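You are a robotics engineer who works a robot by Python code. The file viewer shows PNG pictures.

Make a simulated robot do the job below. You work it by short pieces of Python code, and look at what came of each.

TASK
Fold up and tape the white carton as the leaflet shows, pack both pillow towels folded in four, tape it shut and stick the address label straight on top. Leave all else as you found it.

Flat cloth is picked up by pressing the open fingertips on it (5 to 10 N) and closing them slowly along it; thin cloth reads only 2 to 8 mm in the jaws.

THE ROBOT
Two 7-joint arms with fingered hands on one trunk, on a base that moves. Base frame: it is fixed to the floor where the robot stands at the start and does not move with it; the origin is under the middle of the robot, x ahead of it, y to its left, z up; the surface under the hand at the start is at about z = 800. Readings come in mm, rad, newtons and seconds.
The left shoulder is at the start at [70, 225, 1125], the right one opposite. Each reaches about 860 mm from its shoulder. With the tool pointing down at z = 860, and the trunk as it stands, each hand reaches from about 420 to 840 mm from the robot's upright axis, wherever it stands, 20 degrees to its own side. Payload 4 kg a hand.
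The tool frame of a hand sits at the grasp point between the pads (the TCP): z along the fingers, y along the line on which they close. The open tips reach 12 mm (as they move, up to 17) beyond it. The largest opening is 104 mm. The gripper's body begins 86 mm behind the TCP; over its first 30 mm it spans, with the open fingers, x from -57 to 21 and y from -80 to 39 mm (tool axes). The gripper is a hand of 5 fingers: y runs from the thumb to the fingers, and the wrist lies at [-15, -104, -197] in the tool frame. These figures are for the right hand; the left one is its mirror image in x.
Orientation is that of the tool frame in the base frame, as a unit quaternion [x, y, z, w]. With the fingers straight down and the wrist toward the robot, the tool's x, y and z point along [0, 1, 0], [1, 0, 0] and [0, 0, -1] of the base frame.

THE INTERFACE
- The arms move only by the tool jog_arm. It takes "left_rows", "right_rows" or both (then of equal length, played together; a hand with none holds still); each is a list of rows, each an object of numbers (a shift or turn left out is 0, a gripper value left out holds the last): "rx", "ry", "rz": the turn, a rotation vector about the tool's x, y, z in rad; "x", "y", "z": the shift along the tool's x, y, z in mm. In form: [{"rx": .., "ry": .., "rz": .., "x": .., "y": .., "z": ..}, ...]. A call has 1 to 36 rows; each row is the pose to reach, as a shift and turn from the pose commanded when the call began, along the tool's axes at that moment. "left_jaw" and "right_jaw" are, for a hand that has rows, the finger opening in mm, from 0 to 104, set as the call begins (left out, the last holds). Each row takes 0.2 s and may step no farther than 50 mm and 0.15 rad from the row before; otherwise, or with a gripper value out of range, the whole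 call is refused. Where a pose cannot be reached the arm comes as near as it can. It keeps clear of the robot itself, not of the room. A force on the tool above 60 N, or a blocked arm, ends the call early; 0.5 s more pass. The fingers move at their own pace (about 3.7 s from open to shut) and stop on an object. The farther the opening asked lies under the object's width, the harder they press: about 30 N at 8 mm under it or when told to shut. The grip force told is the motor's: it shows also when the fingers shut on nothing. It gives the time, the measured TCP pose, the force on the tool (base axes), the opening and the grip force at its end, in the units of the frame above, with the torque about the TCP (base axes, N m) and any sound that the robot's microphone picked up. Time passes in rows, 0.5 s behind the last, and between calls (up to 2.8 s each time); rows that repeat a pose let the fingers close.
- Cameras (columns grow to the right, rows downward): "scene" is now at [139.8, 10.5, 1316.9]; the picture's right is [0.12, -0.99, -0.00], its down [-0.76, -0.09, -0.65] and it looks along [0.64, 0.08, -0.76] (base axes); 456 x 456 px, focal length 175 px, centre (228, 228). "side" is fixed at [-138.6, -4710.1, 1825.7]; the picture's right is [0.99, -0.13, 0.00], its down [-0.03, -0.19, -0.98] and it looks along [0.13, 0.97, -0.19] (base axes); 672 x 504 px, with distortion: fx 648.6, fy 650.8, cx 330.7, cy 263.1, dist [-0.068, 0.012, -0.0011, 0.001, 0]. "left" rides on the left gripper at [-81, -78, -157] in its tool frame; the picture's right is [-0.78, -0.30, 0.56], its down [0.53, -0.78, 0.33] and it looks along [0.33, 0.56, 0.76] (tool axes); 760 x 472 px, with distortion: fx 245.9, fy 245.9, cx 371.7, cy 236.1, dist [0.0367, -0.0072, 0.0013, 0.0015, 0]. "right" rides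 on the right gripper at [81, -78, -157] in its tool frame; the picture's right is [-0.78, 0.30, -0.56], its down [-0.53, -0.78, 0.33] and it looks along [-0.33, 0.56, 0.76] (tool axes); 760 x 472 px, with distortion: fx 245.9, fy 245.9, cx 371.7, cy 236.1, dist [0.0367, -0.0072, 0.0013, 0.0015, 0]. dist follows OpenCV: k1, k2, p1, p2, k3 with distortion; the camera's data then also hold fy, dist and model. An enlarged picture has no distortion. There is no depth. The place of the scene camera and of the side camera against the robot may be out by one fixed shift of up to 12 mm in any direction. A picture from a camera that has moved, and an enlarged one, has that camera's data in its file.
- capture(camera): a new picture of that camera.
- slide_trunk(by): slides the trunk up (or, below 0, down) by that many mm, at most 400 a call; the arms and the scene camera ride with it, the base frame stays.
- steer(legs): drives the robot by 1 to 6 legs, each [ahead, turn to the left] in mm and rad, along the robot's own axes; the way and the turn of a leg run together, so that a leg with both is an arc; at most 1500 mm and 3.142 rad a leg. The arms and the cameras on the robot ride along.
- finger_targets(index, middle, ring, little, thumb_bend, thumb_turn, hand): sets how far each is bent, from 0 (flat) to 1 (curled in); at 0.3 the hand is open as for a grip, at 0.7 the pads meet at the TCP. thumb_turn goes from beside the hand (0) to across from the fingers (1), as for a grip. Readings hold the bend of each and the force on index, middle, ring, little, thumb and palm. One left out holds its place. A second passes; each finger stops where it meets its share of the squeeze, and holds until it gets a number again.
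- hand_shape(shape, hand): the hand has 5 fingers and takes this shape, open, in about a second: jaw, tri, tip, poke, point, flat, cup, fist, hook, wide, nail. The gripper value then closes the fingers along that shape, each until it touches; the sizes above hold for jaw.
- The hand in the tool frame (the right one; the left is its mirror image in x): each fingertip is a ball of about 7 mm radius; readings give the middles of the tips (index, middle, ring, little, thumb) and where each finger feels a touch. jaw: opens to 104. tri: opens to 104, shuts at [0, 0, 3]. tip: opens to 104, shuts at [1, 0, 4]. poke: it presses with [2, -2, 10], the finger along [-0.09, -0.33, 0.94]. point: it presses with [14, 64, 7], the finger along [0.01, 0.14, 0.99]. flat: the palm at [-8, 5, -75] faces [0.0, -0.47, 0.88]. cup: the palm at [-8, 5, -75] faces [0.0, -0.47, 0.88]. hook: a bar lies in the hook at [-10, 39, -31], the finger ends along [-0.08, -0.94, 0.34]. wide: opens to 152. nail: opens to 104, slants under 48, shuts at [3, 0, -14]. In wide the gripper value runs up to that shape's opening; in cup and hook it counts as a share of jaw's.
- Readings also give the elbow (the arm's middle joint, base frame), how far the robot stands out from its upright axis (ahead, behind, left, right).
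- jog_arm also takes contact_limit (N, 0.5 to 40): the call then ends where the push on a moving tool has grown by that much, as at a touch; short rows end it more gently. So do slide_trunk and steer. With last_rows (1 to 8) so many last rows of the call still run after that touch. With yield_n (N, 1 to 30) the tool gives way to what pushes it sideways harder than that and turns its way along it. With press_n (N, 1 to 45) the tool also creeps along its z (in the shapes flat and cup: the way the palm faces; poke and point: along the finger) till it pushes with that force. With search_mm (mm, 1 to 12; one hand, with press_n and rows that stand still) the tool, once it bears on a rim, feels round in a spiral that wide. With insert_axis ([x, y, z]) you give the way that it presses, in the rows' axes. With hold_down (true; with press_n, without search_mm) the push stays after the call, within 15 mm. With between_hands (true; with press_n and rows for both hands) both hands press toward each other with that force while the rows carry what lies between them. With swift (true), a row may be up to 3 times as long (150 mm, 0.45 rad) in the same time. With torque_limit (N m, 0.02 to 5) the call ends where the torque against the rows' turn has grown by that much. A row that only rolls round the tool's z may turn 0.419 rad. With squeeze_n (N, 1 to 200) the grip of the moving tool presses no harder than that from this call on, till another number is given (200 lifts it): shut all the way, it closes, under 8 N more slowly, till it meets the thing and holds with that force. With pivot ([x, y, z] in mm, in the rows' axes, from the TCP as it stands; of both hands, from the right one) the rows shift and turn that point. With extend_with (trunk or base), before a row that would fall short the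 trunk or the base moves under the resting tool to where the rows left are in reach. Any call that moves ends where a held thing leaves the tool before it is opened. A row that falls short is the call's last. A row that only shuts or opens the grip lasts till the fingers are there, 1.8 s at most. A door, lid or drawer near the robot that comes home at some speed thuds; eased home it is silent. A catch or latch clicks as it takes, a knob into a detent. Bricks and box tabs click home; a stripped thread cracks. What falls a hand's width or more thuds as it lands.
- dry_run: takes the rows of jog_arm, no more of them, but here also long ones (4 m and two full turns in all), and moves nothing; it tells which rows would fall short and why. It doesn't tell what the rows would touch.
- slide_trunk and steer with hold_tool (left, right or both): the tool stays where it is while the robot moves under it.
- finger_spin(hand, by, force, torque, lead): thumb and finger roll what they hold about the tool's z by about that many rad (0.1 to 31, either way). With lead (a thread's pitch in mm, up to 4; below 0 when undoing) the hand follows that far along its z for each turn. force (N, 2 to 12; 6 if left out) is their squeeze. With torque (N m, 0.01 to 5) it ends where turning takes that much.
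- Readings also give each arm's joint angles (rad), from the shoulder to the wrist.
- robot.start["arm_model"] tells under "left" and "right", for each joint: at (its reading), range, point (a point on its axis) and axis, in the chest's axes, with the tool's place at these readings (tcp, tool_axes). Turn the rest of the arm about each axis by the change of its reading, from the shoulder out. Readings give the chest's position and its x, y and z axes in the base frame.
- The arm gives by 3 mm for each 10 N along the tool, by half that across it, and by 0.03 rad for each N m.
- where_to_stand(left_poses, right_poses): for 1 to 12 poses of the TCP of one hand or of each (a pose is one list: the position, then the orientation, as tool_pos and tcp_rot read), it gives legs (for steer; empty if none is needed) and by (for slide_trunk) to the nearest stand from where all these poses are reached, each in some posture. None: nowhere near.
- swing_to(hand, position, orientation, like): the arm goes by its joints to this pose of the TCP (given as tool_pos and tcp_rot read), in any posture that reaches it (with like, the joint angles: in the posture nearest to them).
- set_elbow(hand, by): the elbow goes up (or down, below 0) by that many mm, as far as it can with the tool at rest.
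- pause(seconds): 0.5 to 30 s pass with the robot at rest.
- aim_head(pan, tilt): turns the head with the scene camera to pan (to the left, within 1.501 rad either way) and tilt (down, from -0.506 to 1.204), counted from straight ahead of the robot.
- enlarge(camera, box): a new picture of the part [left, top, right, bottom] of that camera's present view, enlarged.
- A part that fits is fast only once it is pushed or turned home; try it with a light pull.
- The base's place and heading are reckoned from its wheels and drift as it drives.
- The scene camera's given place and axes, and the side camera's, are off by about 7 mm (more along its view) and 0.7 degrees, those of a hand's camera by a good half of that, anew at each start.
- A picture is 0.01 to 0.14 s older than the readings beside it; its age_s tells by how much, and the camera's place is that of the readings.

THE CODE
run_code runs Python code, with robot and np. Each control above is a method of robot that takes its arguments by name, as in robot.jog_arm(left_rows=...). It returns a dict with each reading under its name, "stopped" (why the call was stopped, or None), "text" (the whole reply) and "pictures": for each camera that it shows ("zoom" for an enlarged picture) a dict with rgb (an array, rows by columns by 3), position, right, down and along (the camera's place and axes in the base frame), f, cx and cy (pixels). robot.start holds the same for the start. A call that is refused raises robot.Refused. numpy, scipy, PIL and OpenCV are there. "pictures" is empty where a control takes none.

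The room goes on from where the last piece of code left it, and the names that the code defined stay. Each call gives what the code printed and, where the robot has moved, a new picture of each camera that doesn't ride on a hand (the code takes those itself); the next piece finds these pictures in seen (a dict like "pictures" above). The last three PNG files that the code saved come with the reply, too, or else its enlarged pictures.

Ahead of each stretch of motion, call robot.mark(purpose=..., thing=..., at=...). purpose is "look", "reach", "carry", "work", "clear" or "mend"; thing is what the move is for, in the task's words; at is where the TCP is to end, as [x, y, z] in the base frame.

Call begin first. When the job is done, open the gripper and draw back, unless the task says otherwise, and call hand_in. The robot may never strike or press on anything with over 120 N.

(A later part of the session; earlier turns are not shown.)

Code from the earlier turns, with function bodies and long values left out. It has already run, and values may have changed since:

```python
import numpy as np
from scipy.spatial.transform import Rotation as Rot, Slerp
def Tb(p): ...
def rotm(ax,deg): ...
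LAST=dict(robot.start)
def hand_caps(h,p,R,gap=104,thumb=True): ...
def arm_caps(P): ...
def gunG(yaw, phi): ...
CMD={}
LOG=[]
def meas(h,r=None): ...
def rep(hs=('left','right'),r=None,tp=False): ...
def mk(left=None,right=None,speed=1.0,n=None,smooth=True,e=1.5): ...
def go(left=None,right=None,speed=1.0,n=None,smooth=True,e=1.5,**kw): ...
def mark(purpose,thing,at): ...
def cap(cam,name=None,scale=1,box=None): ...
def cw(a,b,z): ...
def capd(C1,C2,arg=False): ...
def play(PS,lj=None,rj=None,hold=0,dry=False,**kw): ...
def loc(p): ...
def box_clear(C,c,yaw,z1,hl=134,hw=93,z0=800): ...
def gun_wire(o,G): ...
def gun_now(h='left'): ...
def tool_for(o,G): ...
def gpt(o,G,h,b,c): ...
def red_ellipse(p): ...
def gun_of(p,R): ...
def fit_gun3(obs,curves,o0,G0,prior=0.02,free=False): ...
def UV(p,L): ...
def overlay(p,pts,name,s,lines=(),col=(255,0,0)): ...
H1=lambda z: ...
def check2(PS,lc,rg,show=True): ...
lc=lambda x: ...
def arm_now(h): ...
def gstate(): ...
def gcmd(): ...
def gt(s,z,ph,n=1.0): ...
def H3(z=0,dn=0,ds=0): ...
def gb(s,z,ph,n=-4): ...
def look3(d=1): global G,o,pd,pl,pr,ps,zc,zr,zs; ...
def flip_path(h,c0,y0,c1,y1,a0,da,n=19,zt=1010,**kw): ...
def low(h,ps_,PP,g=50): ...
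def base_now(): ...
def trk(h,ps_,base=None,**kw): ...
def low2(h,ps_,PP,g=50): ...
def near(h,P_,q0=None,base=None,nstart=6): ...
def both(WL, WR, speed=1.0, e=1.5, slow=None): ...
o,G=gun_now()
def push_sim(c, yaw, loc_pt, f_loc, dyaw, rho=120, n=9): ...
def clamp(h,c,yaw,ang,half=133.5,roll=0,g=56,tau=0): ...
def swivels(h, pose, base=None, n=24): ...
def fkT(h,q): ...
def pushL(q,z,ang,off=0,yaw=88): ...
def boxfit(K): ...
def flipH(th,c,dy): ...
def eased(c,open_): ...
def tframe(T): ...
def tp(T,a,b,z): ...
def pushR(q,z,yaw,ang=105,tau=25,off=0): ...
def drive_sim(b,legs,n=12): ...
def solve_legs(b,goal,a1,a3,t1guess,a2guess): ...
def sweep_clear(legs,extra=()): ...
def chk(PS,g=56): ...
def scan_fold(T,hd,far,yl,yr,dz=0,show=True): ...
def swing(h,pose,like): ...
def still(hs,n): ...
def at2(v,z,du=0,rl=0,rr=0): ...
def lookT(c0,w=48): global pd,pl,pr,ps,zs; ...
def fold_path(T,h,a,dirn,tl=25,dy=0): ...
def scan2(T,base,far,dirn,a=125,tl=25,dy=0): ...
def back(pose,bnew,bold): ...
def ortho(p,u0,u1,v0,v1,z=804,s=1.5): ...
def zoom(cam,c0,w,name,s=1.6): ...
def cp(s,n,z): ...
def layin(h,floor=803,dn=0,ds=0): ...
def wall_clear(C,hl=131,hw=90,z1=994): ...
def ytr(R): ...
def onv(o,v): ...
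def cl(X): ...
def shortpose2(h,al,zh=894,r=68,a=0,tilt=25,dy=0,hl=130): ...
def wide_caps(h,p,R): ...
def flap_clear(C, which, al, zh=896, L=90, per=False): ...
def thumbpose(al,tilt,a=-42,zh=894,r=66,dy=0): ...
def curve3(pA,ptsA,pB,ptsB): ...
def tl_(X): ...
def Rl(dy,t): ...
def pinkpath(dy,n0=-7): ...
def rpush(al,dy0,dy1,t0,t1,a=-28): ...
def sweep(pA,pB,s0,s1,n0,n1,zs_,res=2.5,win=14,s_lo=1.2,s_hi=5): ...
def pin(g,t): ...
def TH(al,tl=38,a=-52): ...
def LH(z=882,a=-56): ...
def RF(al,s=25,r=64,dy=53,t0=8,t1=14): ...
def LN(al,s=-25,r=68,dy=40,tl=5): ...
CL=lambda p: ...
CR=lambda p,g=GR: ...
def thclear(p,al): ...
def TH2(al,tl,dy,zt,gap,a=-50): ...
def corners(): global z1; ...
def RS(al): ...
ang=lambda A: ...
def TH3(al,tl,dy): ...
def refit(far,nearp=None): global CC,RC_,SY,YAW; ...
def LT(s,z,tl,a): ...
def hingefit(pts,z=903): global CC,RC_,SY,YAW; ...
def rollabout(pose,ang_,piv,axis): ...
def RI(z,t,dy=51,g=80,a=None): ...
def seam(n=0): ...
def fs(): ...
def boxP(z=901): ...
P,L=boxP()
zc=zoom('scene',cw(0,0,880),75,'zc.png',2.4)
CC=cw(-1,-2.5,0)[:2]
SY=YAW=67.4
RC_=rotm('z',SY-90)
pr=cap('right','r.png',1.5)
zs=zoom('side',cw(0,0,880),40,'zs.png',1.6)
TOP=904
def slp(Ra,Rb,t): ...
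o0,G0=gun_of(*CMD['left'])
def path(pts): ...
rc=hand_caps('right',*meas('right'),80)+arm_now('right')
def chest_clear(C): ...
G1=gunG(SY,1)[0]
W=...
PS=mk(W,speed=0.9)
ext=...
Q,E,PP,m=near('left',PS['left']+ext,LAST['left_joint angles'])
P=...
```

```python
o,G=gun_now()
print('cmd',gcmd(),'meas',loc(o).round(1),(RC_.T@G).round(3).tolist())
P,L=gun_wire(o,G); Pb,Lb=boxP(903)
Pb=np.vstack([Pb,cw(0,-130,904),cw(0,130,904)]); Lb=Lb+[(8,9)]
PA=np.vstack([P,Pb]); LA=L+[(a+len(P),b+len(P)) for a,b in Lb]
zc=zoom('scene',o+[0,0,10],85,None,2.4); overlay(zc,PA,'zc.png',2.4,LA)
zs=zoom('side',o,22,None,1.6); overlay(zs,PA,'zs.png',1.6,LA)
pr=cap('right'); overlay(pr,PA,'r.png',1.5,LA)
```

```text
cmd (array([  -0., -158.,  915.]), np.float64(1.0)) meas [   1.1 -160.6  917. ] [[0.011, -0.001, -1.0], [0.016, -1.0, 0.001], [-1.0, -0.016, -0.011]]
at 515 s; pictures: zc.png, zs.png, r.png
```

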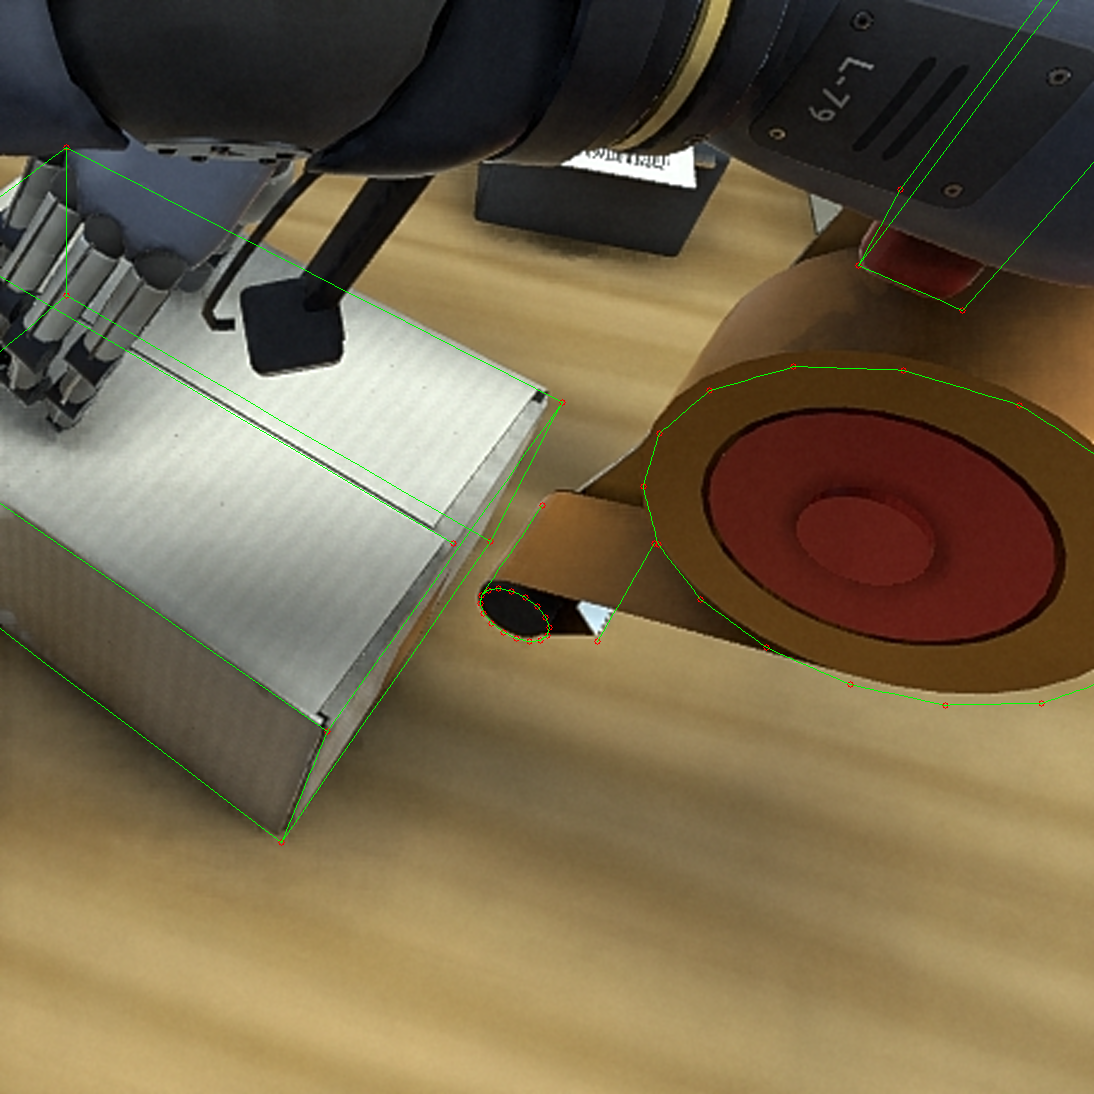

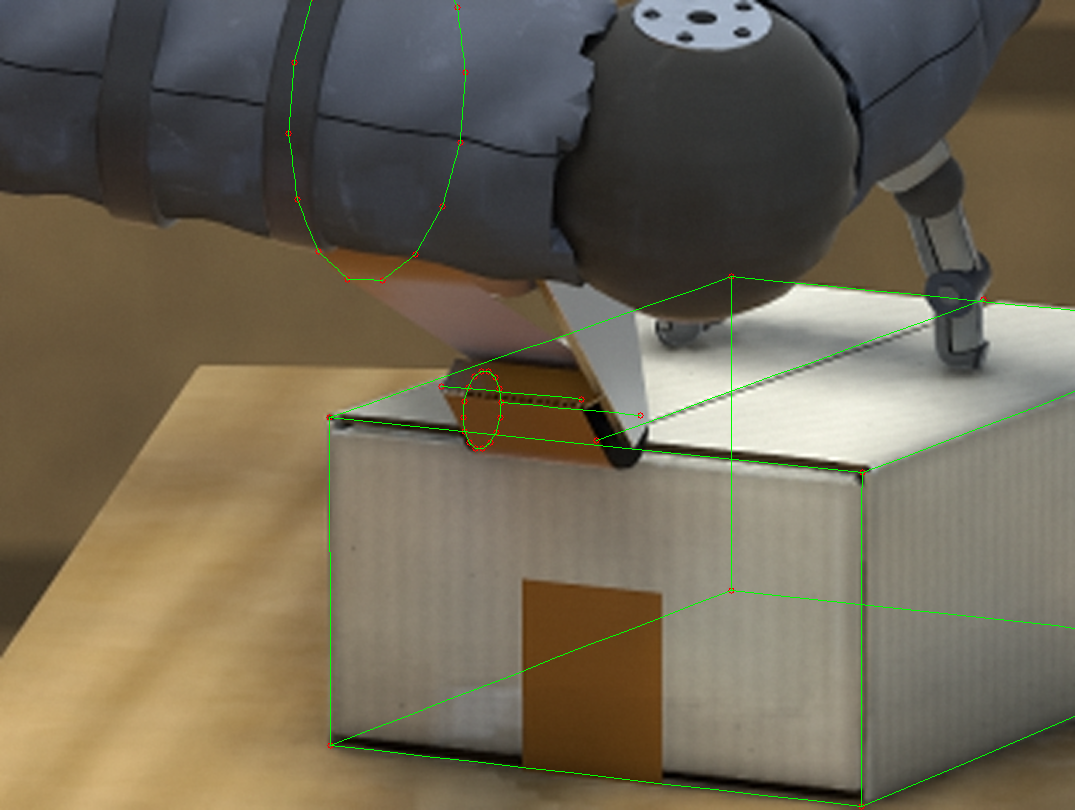

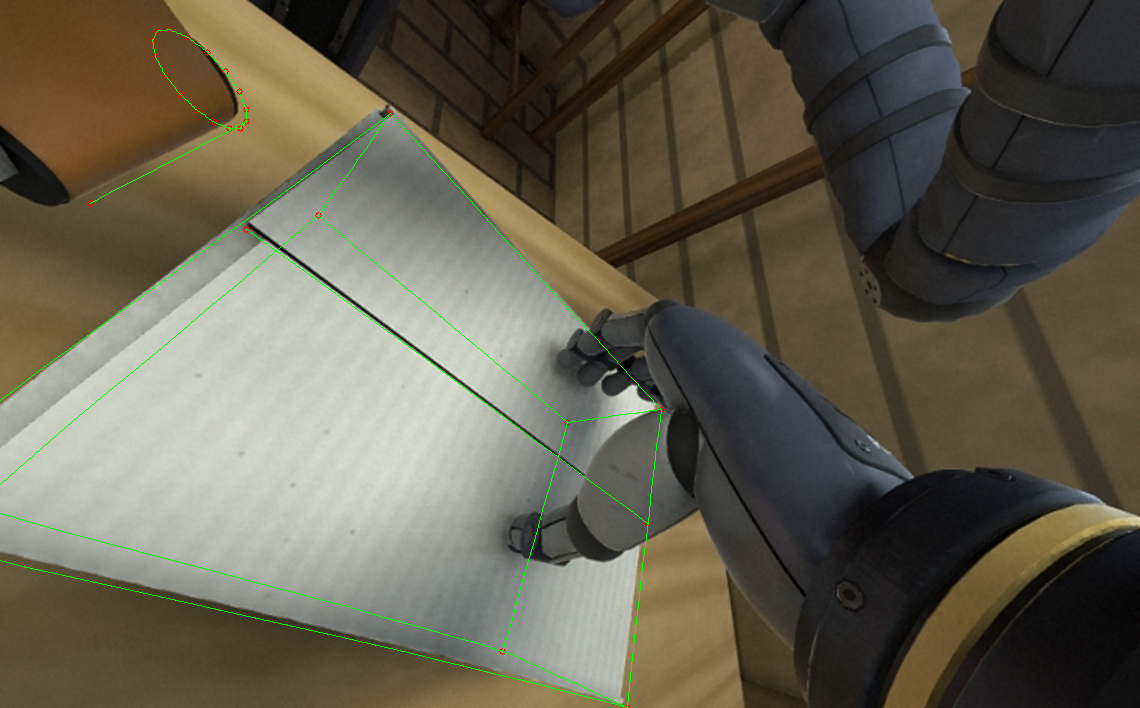

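```python
N0=-1.5
mark('work','tape gun',gt(-142,TOP-44,3,N0)[0])
go([gt(-157,TOP-10,2,N0),gt(-154,TOP-44,3,N0),gt(-150,TOP-45,3,N0)],speed=0.6,hold=1)
F0=Tb(LAST['left_contact_force']); M0=Tb(LAST['left_wrist_torque']); gstate()
if not LAST['stopped']:
    play({'left':[gt(s,TOP-45,3,N0) for s in (-147,-144,-142,-140,-138)]},hold=1,contact_limit=6); gstate(); print(gcmd())
pr=cap('right','r.png',1.5); zc=zoom('scene',cw(0,-140,880),60,'zc.png',2.4)
```

```text
roller [  -0.5 -150.4  859.4] phi 3.0 dF [0. 0. 0.] dM [0.0, 0.0, 0.0] | right F [ 1.8 -4.9 21.3] [8.2, 0.0, 0.1, 0.0, 12.8, 0.0] stopped None
   ff [17.4, 30.1, 12.8, 13.4, 27.6, 64.4] q [1.48, 0.21, -1.43, 2.04, 0.72, -0.37, -0.82] []
roller [  -0.2 -140.6  859.1] phi 2.5 dF [-2.  -1.5  0.2] dM [-0.39, -0.19, 0.27] | right F [ 1.2 -4.4 21.2] [7.8, 0.1, 0.0, 0.0, 12.9, 0.0] stopped None
   ff [17.9, 30.1, 12.7, 12.7, 25.7, 67.8] q [1.49, 0.24, -1.44, 2.05, 0.73, -0.34, -0.83] []
(array([  -1.5, -138. ,  859. ]), np.float64(3.0))
at 519 s; pictures: scene, side, r.png, zc.png
```

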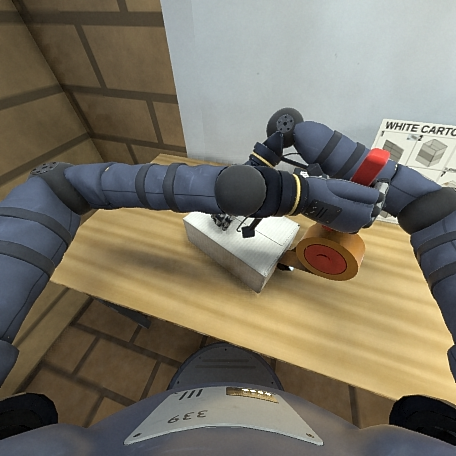

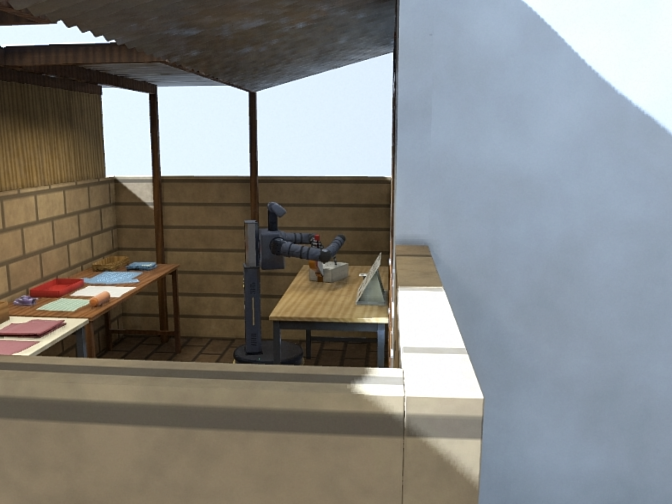

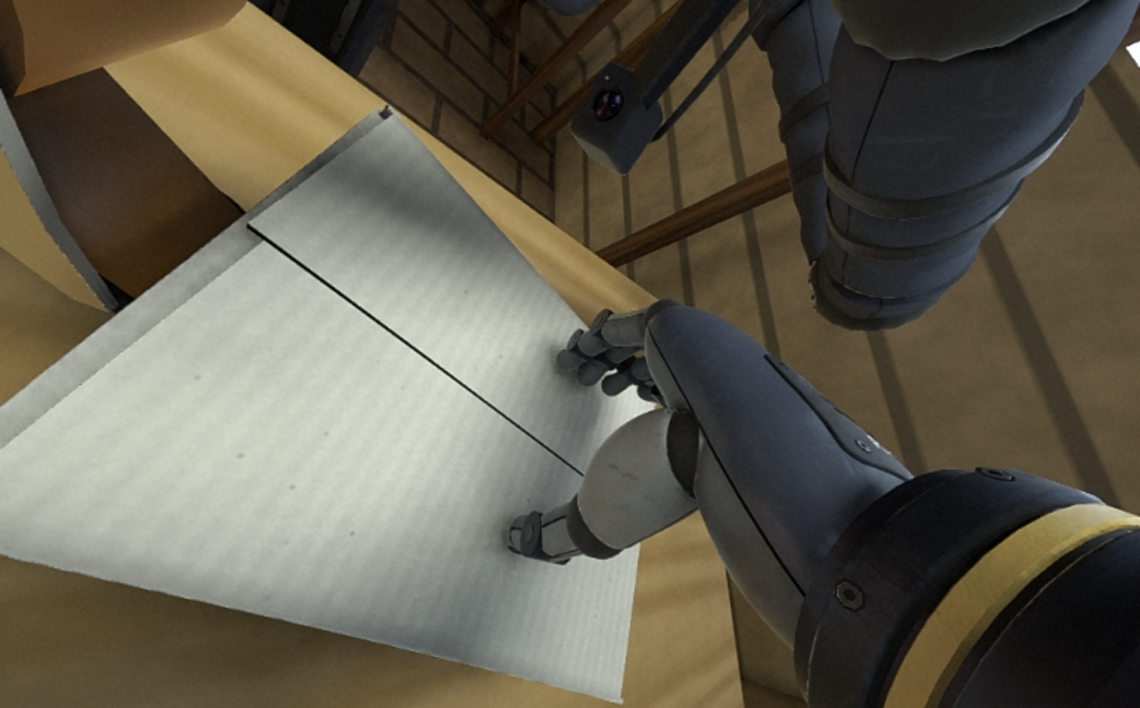

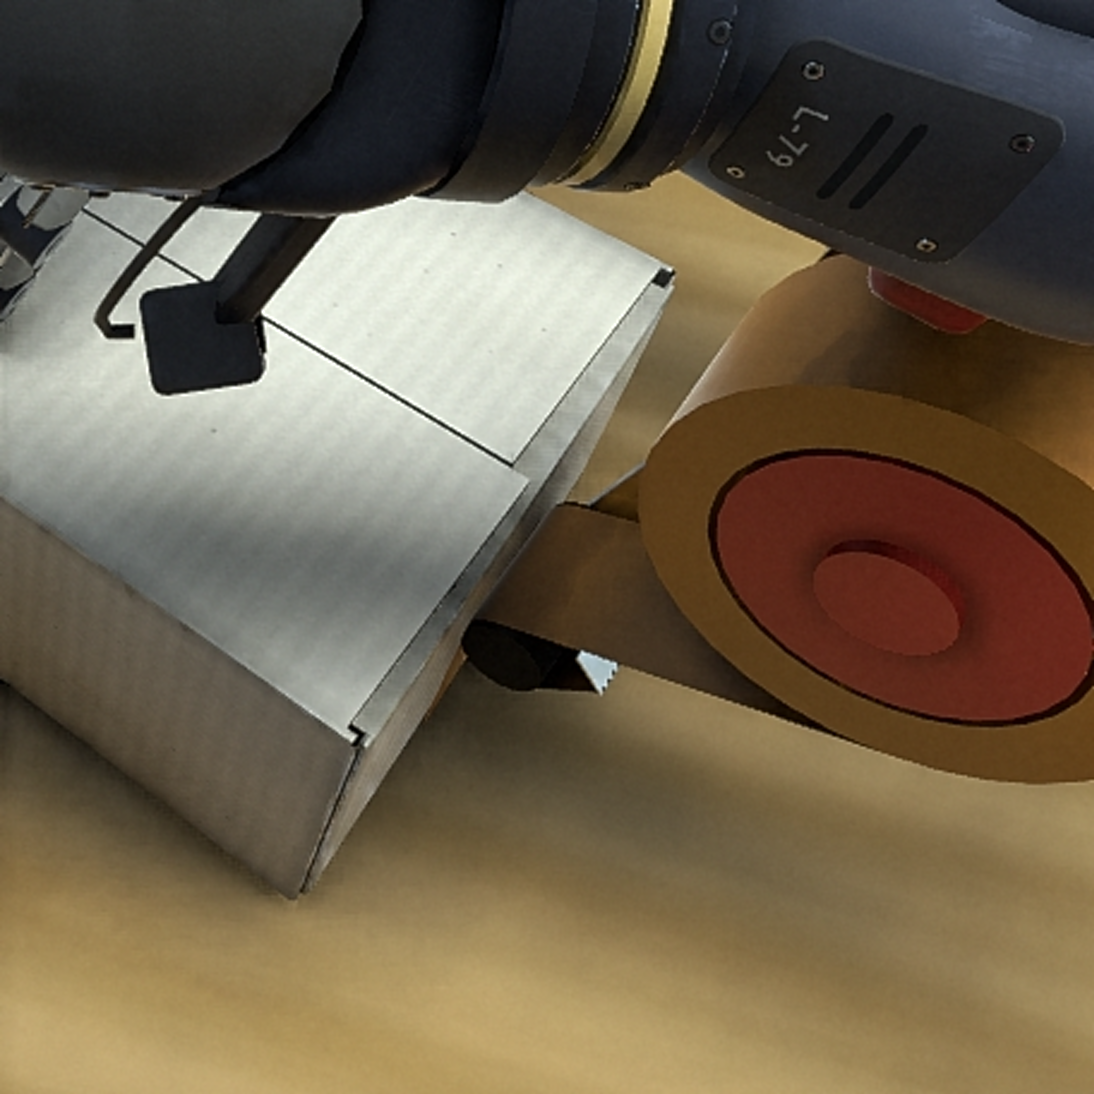

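```python
play({'left':[gt(s,TOP-45,3.5,N0) for s in (-135,-132.5,-130.5)]},hold=1); gstate(); print(gcmd())
for i in (59,60,61,62,63,64): print(i,np.round(Tb(LOG[i]['left_wrist_torque'])-Tb(LOG[59]['left_wrist_torque']),2).tolist(),[l for l in LOG[i]['text'].split('\n') if 'sound' in l or 'hear' in l])
```

```text
roller [  -0.7 -135.8  859. ] phi 2.4 dF [ 0.3 -4.4 -0.5] dM [-0.92, -0.13, 0.22] | right F [ 1.9 -4.  20.4] [8.2, 0.0, 0.1, 0.0, 12.0, 0.0] stopped None
   ff [18.8, 29.9, 12.6, 12.2, 24.9, 72.4] q [1.49, 0.26, -1.44, 2.05, 0.74, -0.33, -0.83] ['heard: rip']
(array([  -1.5, -130.5,  859. ]), np.float64(3.5))
59 [0.0, 0.0, 0.0] []
60 [-0.17, 0.04, 0.21] []
61 [-0.68, 0.32, 0.28] []
62 [-0.91, 0.39, 0.17] ['heard: rip']
63 [-0.95, 0.9, 0.57] ['heard: rip']
64 [0.61, 0.05, 0.3] ['heard: rip']
at 520 s; pictures: scene, side
```

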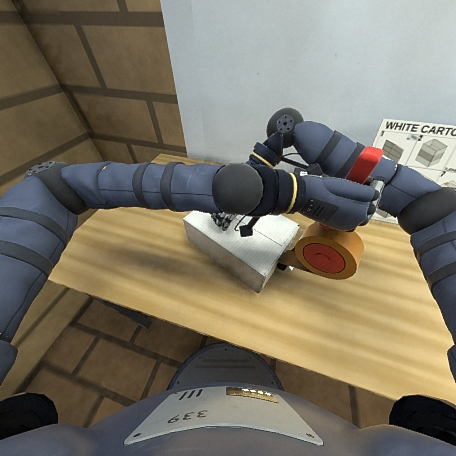

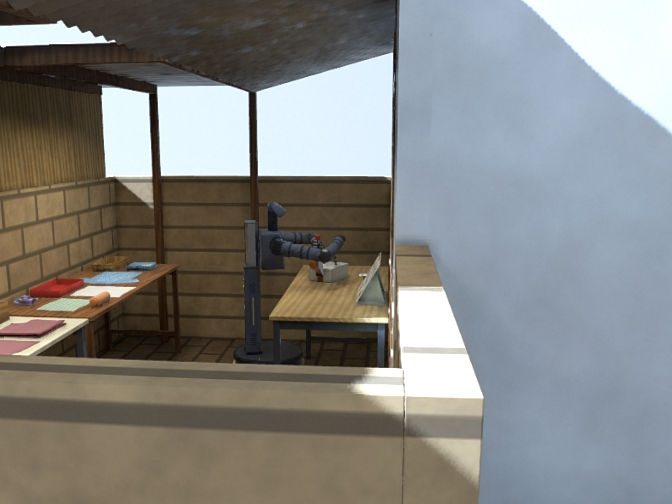

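```python
pts=[(-130.5,864,3.5),(-130.5,872,3.5),(-130.5,881,3.5),(-130.5,890,3.5),(-130.5,897,4),(-130,903,4),(-128,908,4.5),(-124.5,912,5),(-119,913.5,5.5),(-112,913,6),(-104,911.5,7),(-95,910.5,7.5),(-87,910.5,8),(-82,910.5,8.5)]
mark('work','tape gun',gt(-82,910.5,8.5,N0)[0])
play({'left':[gt(s,z,ph,N0) for s,z,ph in pts]},hold=1); gstate()
pr=cap('right','r.png',1.5); zc=zoom('scene',cw(0,-110,900),60,'zc.png',2.4); zs=zoom('side',cw(0,-130,880),22,'zs.png',1.6)
```

```text
roller [ -7.8 -98.7 915.3] phi 4.7 dF [ -0.2 -11.7  14.3] dM [-1.78, 0.89, 0.9] | right F [ 3.2 -3.5 21.3] [10.6, 0.0, 0.1, 0.0, 10.5, 0.1] stopped None
   ff [26.3, 32.6, 14.0, 12.4, 25.2, 100.0] q [1.81, 0.35, -1.55, 2.02, 1.03, -0.2, -0.85] ['heard: rip']
at 523 s; pictures: scene, side, r.png, zc.png, zs.png
```

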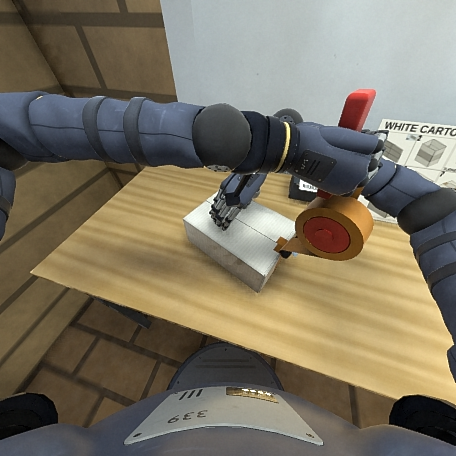

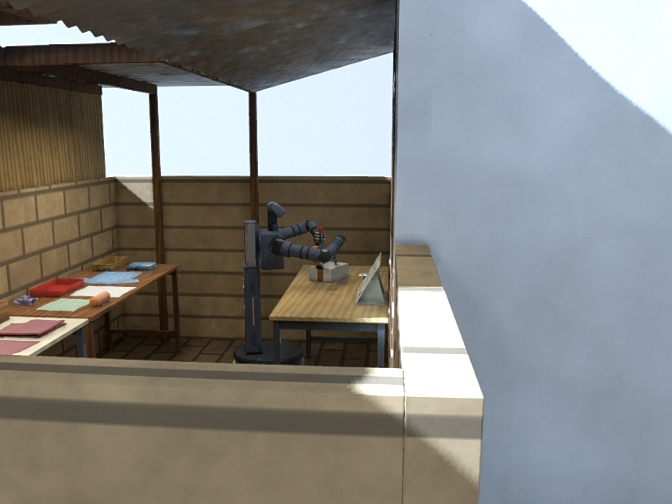

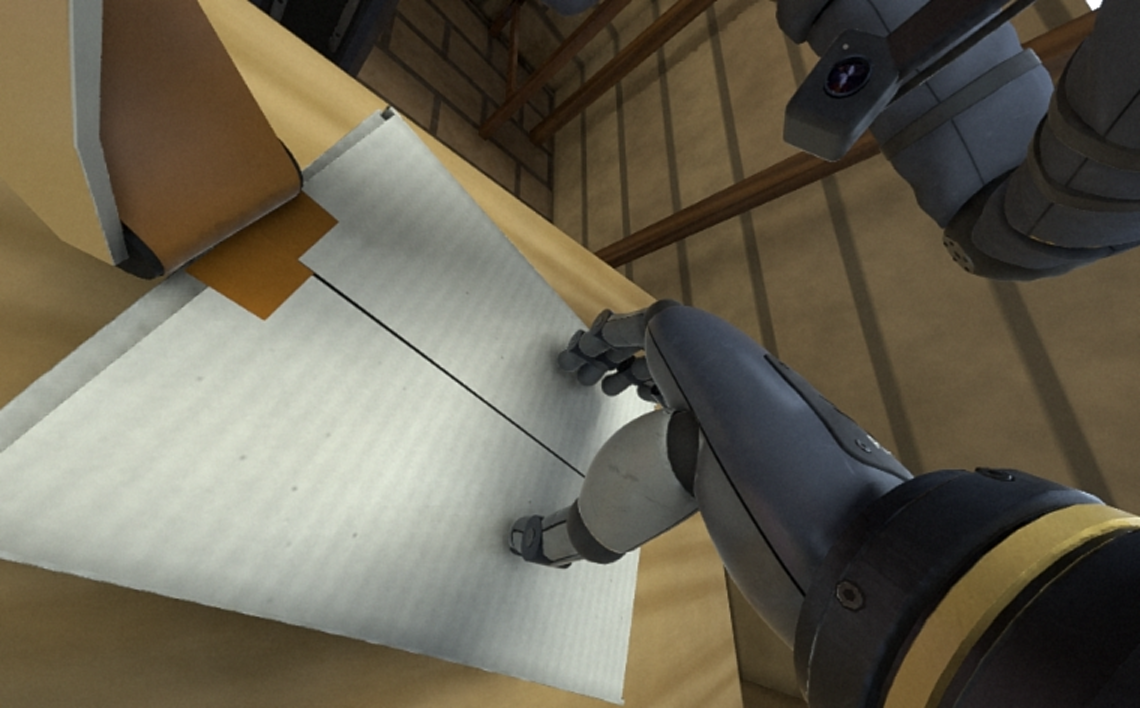

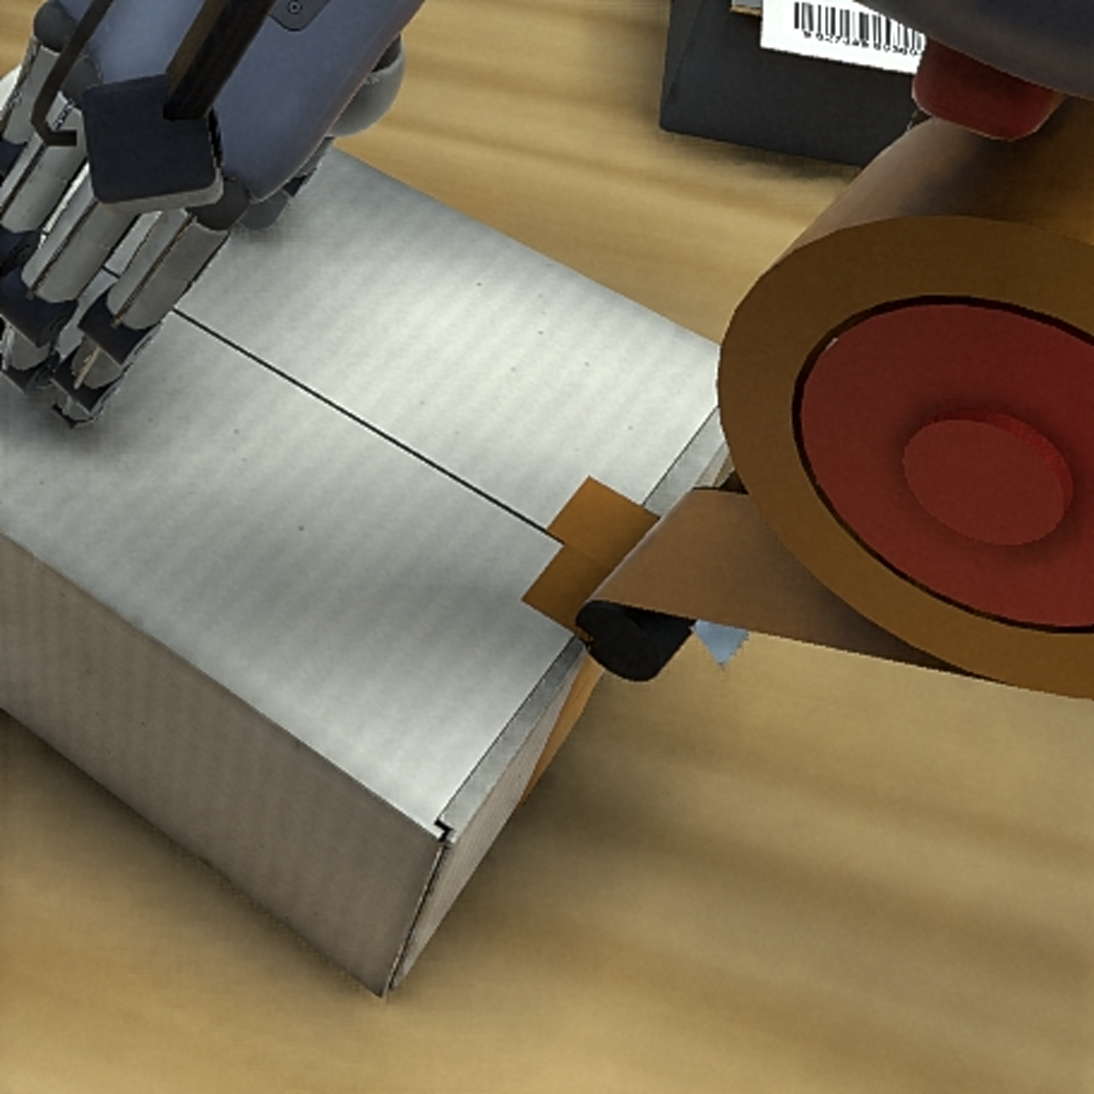

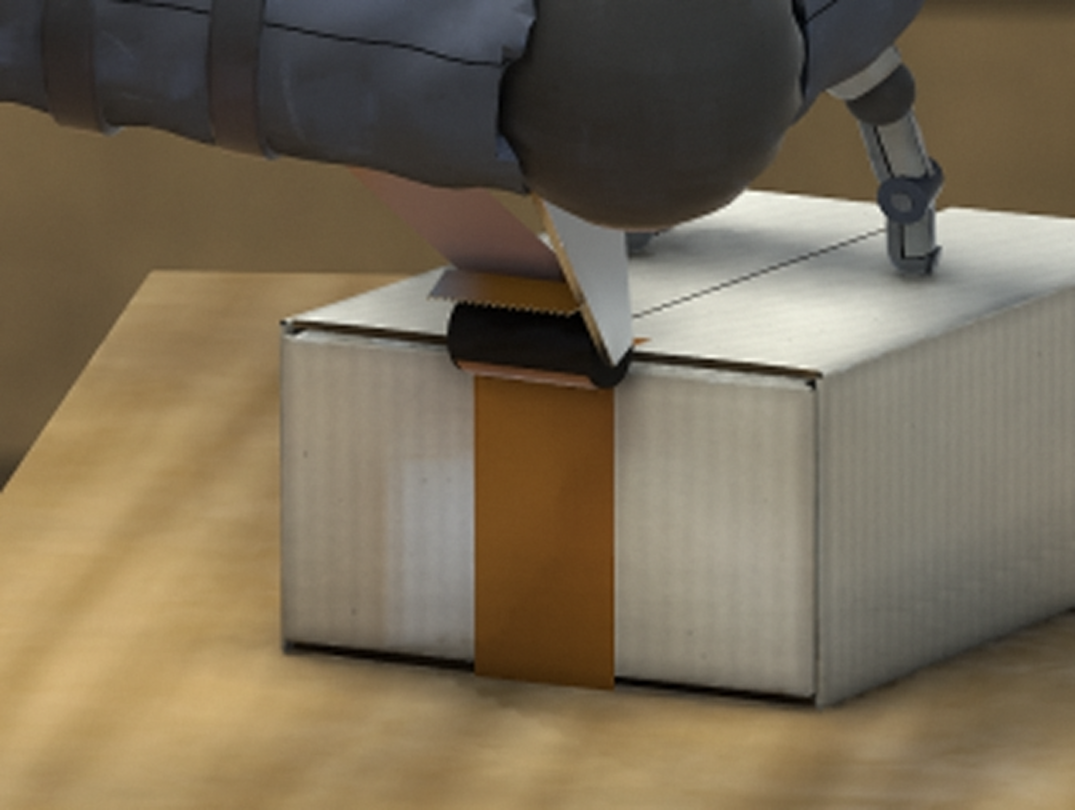

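```python
o,G=gun_now()
obs=[(zc,(0,0,25),(621,641)),(zs,(11.5,27.5,24),(428,295)),(zs,(11.5,27.5,-24),(570,314)),(zc,(11.5,27.5,24),(722,668))]
zc2=zoom('scene',gpt(o,G,70,50,0),75,'zc2.png',2.4)
c,e=red_ellipse(zc2); print(e)
src=[s for s in globals() if s in ('circ3','curve_d')]; print(src)
for hub in ((105,60,24,36),(105,60,24,37),(105,60,25,36.5)):
    o2,G2,x,r1,r2=fit_gun3(obs,[(zc2,hub,c[::8])],o+[0,0,0],G)
    l=RC_.T@G2; print(hub,loc(o2).round(1),'phi',round(np.degrees(np.arctan2(l[1,0],-l[2,0])),1),l.round(2).tolist(),x,r1,r2)
P,L=gun_wire(o2,G2); overlay(pr,P,'r.png',1.5,L); overlay(zc2,P,'zc2.png',2.4,L)
```

```text
((296.14837646484375, 230.74488830566406), (95.68588256835938, 144.53131103515625), 114.85629272460938)
['curve_d', 'circ3']
(105, 60, 24, 36) [   4.8 -138.2  908.1] phi -7.0 [[-0.0, -0.08, -1.0], [-0.12, -0.99, 0.08], [-0.99, 0.12, -0.01]] [-20.    5.7  -9.3  -3.5 -41.3  -7.3] [1.  1.2 0.2 1.6] 0.4
(105, 60, 24, 37) [   5.7 -138.   907.4] phi -7.3 [[0.01, -0.06, -1.0], [-0.13, -0.99, 0.06], [-0.99, 0.13, -0.02]] [-20.8   4.6  -7.9  -2.6 -41.5  -7.9] [0.6 1.8 0.5 2. ] 1.0
(105, 60, 25, 36.5) [   5.2 -138.1  907.7] phi -7.2 [[0.0, -0.07, -1.0], [-0.13, -0.99, 0.06], [-0.99, 0.13, -0.01]] [-20.3   5.6  -8.2  -3.1 -41.4  -7.6] [0.7 1.6 0.3 2. ] 0.8
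at 523 s; pictures: r.png, zc2.png
```

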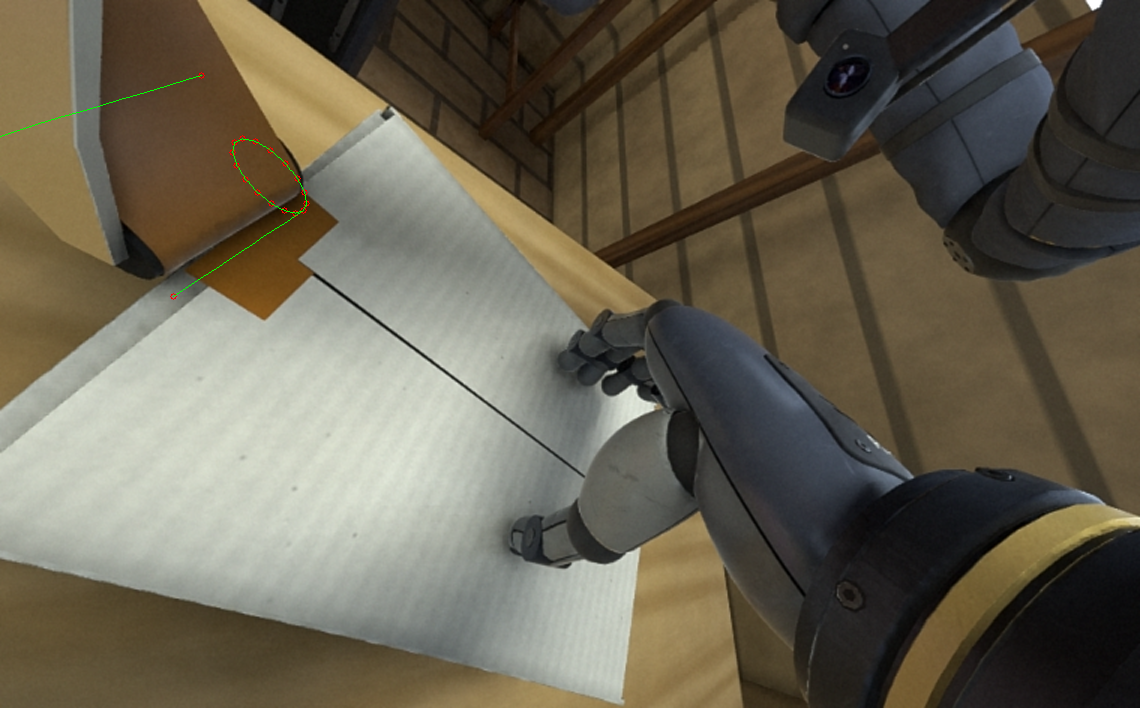

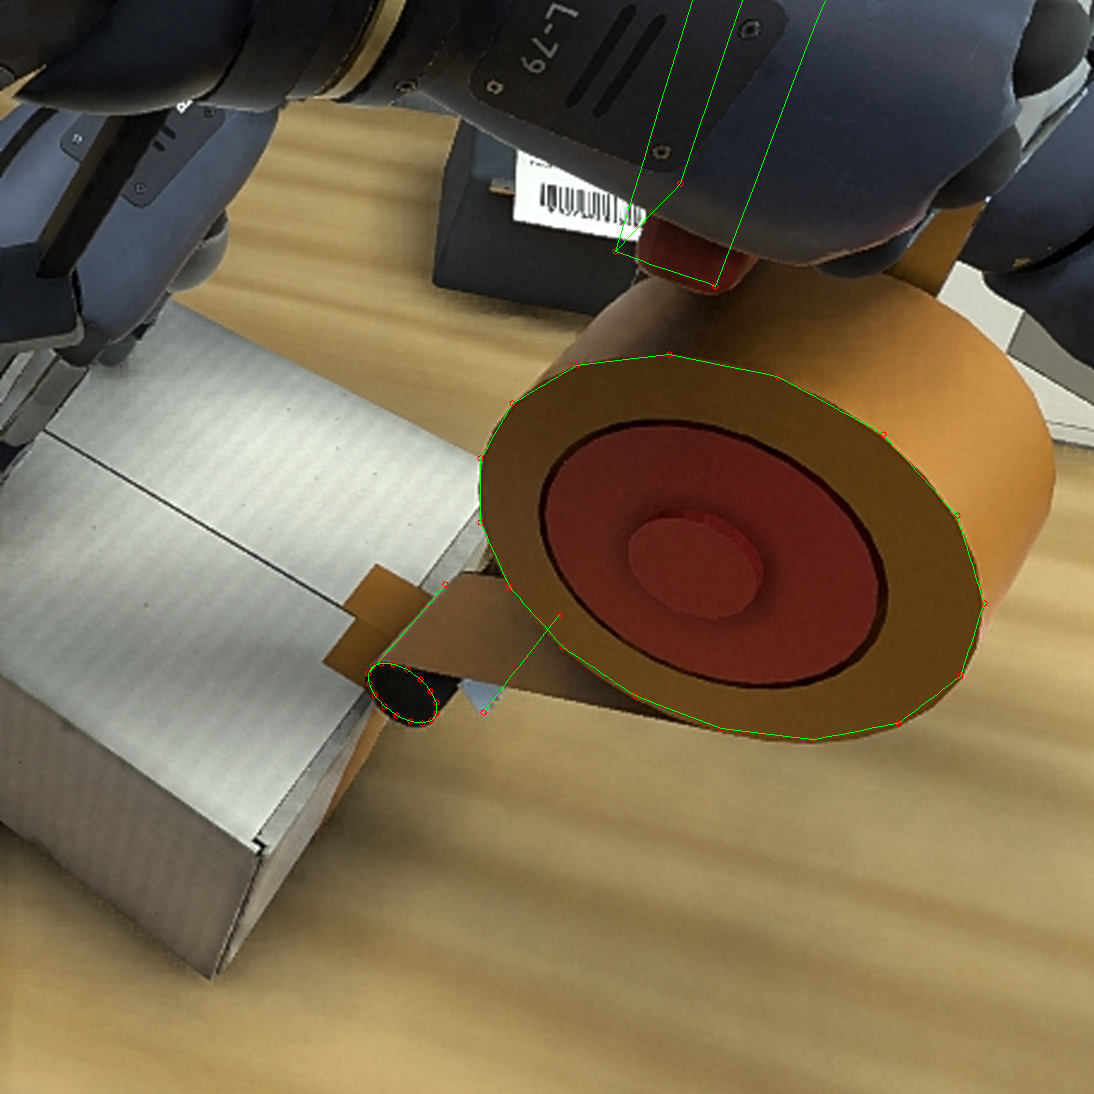

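```python
pts=[(-88,912.5,8.5),(-95,915,8.5),(-101,917.5,8.5),(-104,919,8.5)]
mark('mend','tape gun',gt(-104,919,8.5,N0)[0])
play({'left':[gt(s,z,ph,N0) for s,z,ph in pts]},hold=1); gstate()
def gunlook():
    global o,G,pr,zc,zs
    o,G=gun_now(); pr=cap('right','r.png',1.5); zc=zoom('scene',gpt(o,G,60,50,0),75,'zc.png',2.4); zs=zoom('side',o,22,'zs.png',1.6)
gunlook()
```

```text
roller [  -1.  -105.6  919.5] phi 8.1 dF [-1.2  0.3 -0.5] dM [-0.53, 0.1, -0.02] | right F [ 2.4 -4.7 21.4] [8.9, 0.1, 0.0, 0.0, 12.4, 0.0] stopped None
   ff [23.0, 31.8, 13.1, 12.5, 27.4, 74.6] q [1.83, 0.29, -1.54, 2.02, 1.0, -0.25, -0.84] []
at 524 s; pictures: scene, side, r.png, zc.png, zs.png
```

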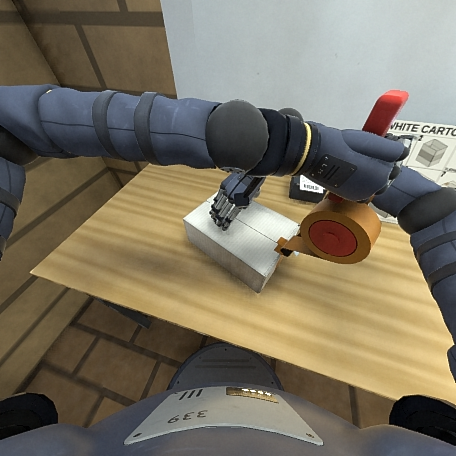

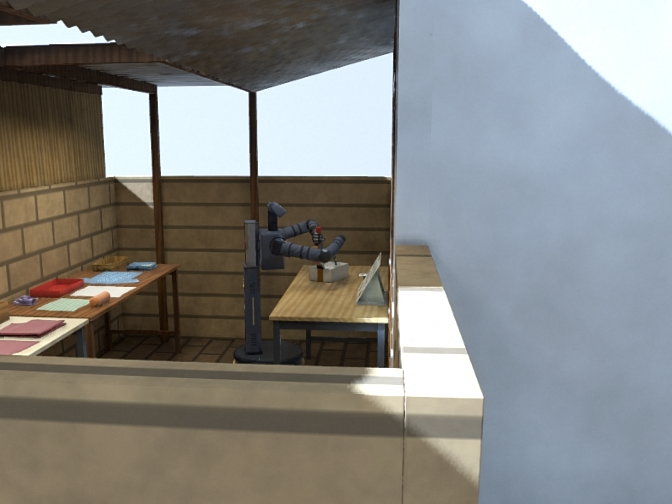

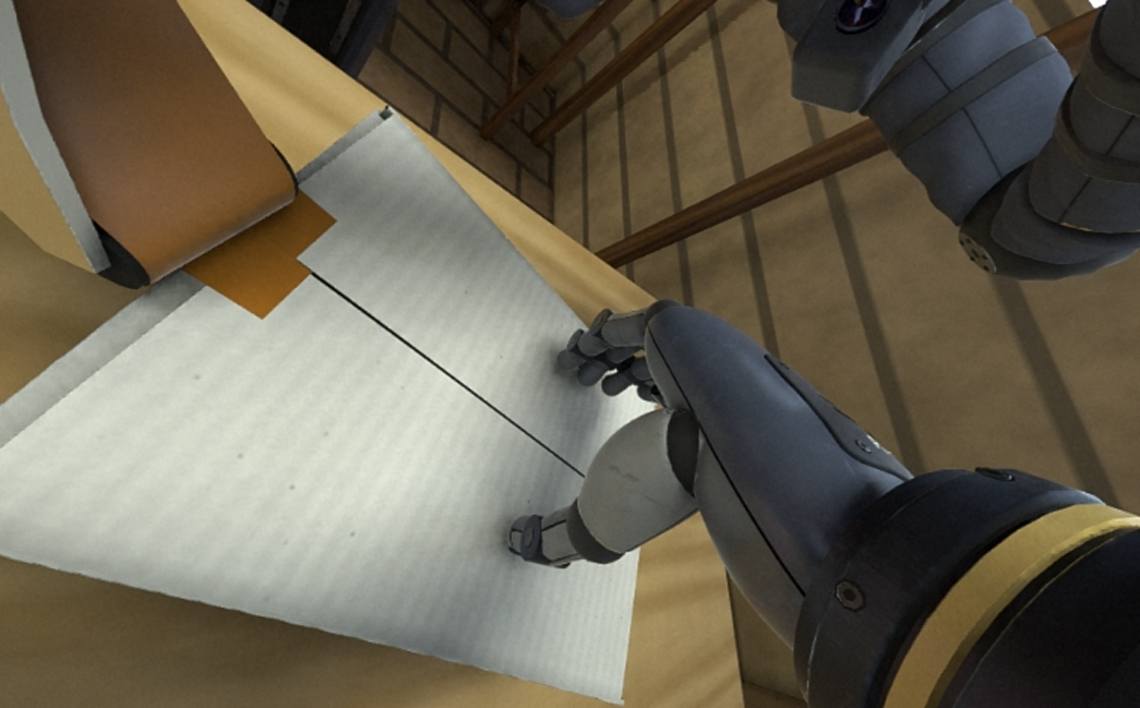

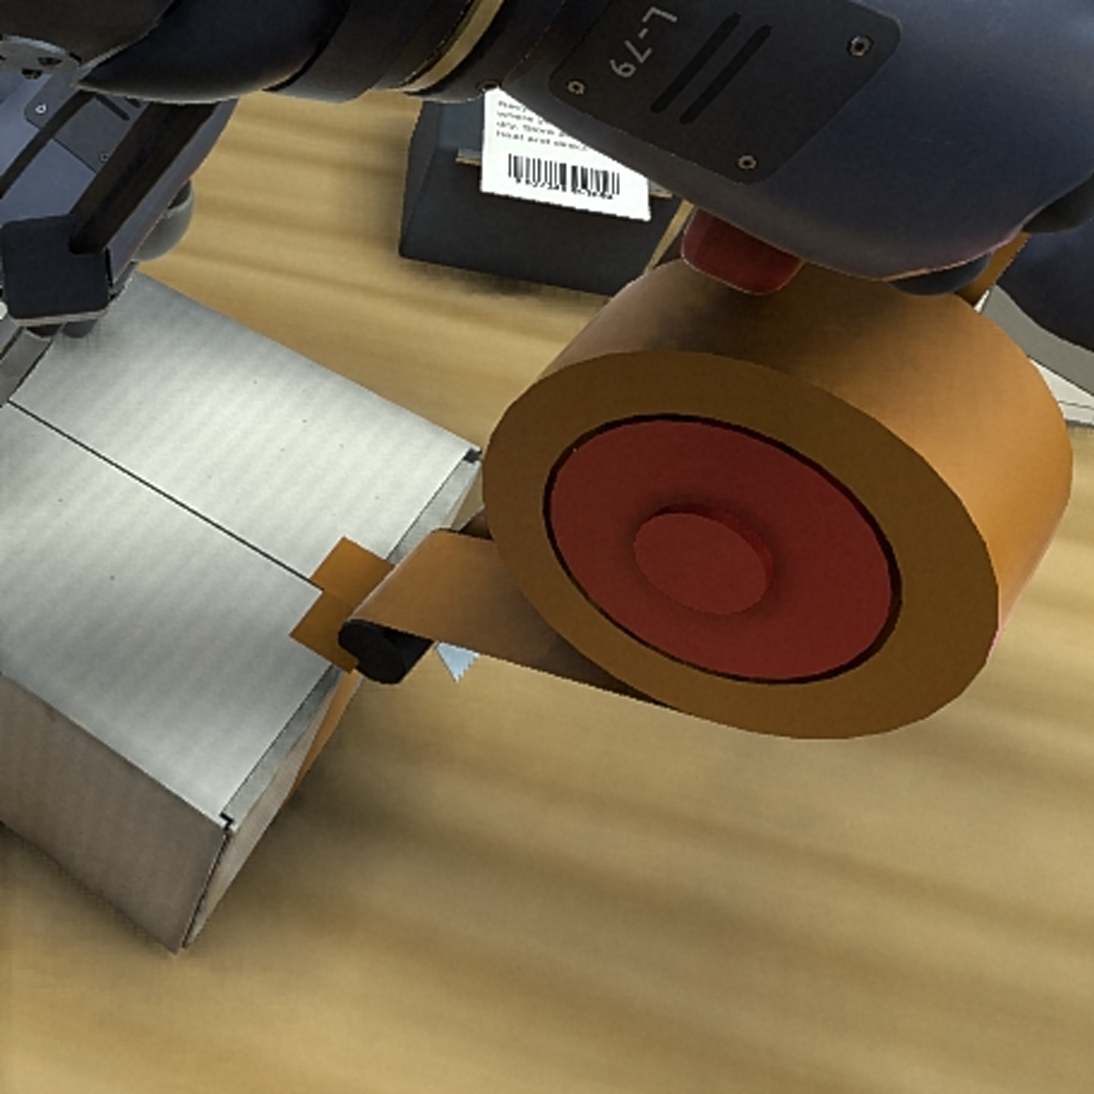

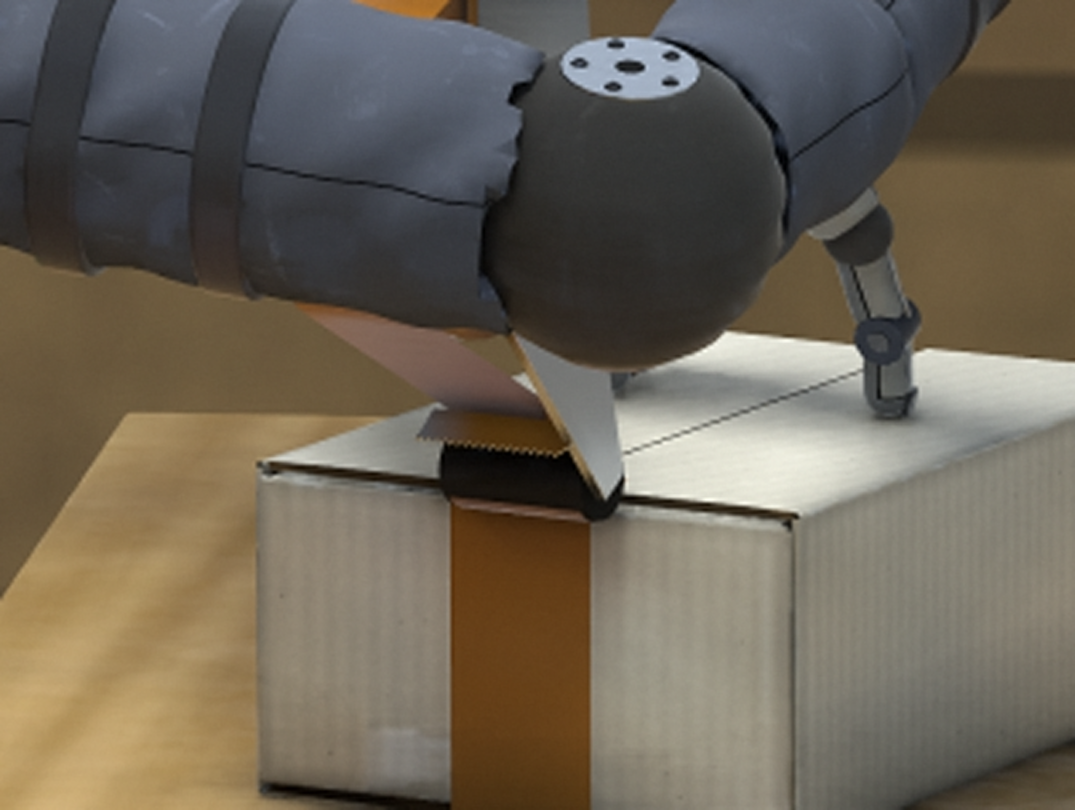

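```python
def gunfit(obs,hub=(105,60,24,36),free_pr=None):
    o,G=gun_now(); c,e=red_ellipse(zc)
    o2,G2,x,r1,r2=fit_gun3(obs,[(zc,hub,c[::8])],o,G,prior=0.01)
    l=RC_.T@G2; print(loc(o2).round(1),'phi',round(np.degrees(np.arctan2(l[1,0],-l[2,0])),1),l.round(3).tolist(),x,r1,r2)
    P,L=gun_wire(o2,G2); overlay(pr,P,'r.png',1.5,L); overlay(zc,P,'zc.png',2.4,L); overlay(zs,P,'zs.png',1.6,L)
    return o2,G2
obs=[(zc,(0,0,25),(373,651)),(zs,(11.5,27.5,24),(416,437)),(zs,(11.5,27.5,-24),(562,456)),(zc,(11.5,27.5,24),(457,682)),(pr,(0,0,-25),(118,256))]
o2,G2=gunfit(obs)
```

```text
[   7.7 -136.3  912.7] phi -1.6 [[0.023, -0.071, -0.997], [-0.028, -0.997, 0.07], [-0.999, 0.026, -0.025]] [-16.1   5.   -7.9  -3.8 -31.7  -6.8] [1.3 0.9 1.8 1.1 2.1] 0.6
at 524 s; pictures: r.png, zc.png, zs.png
```

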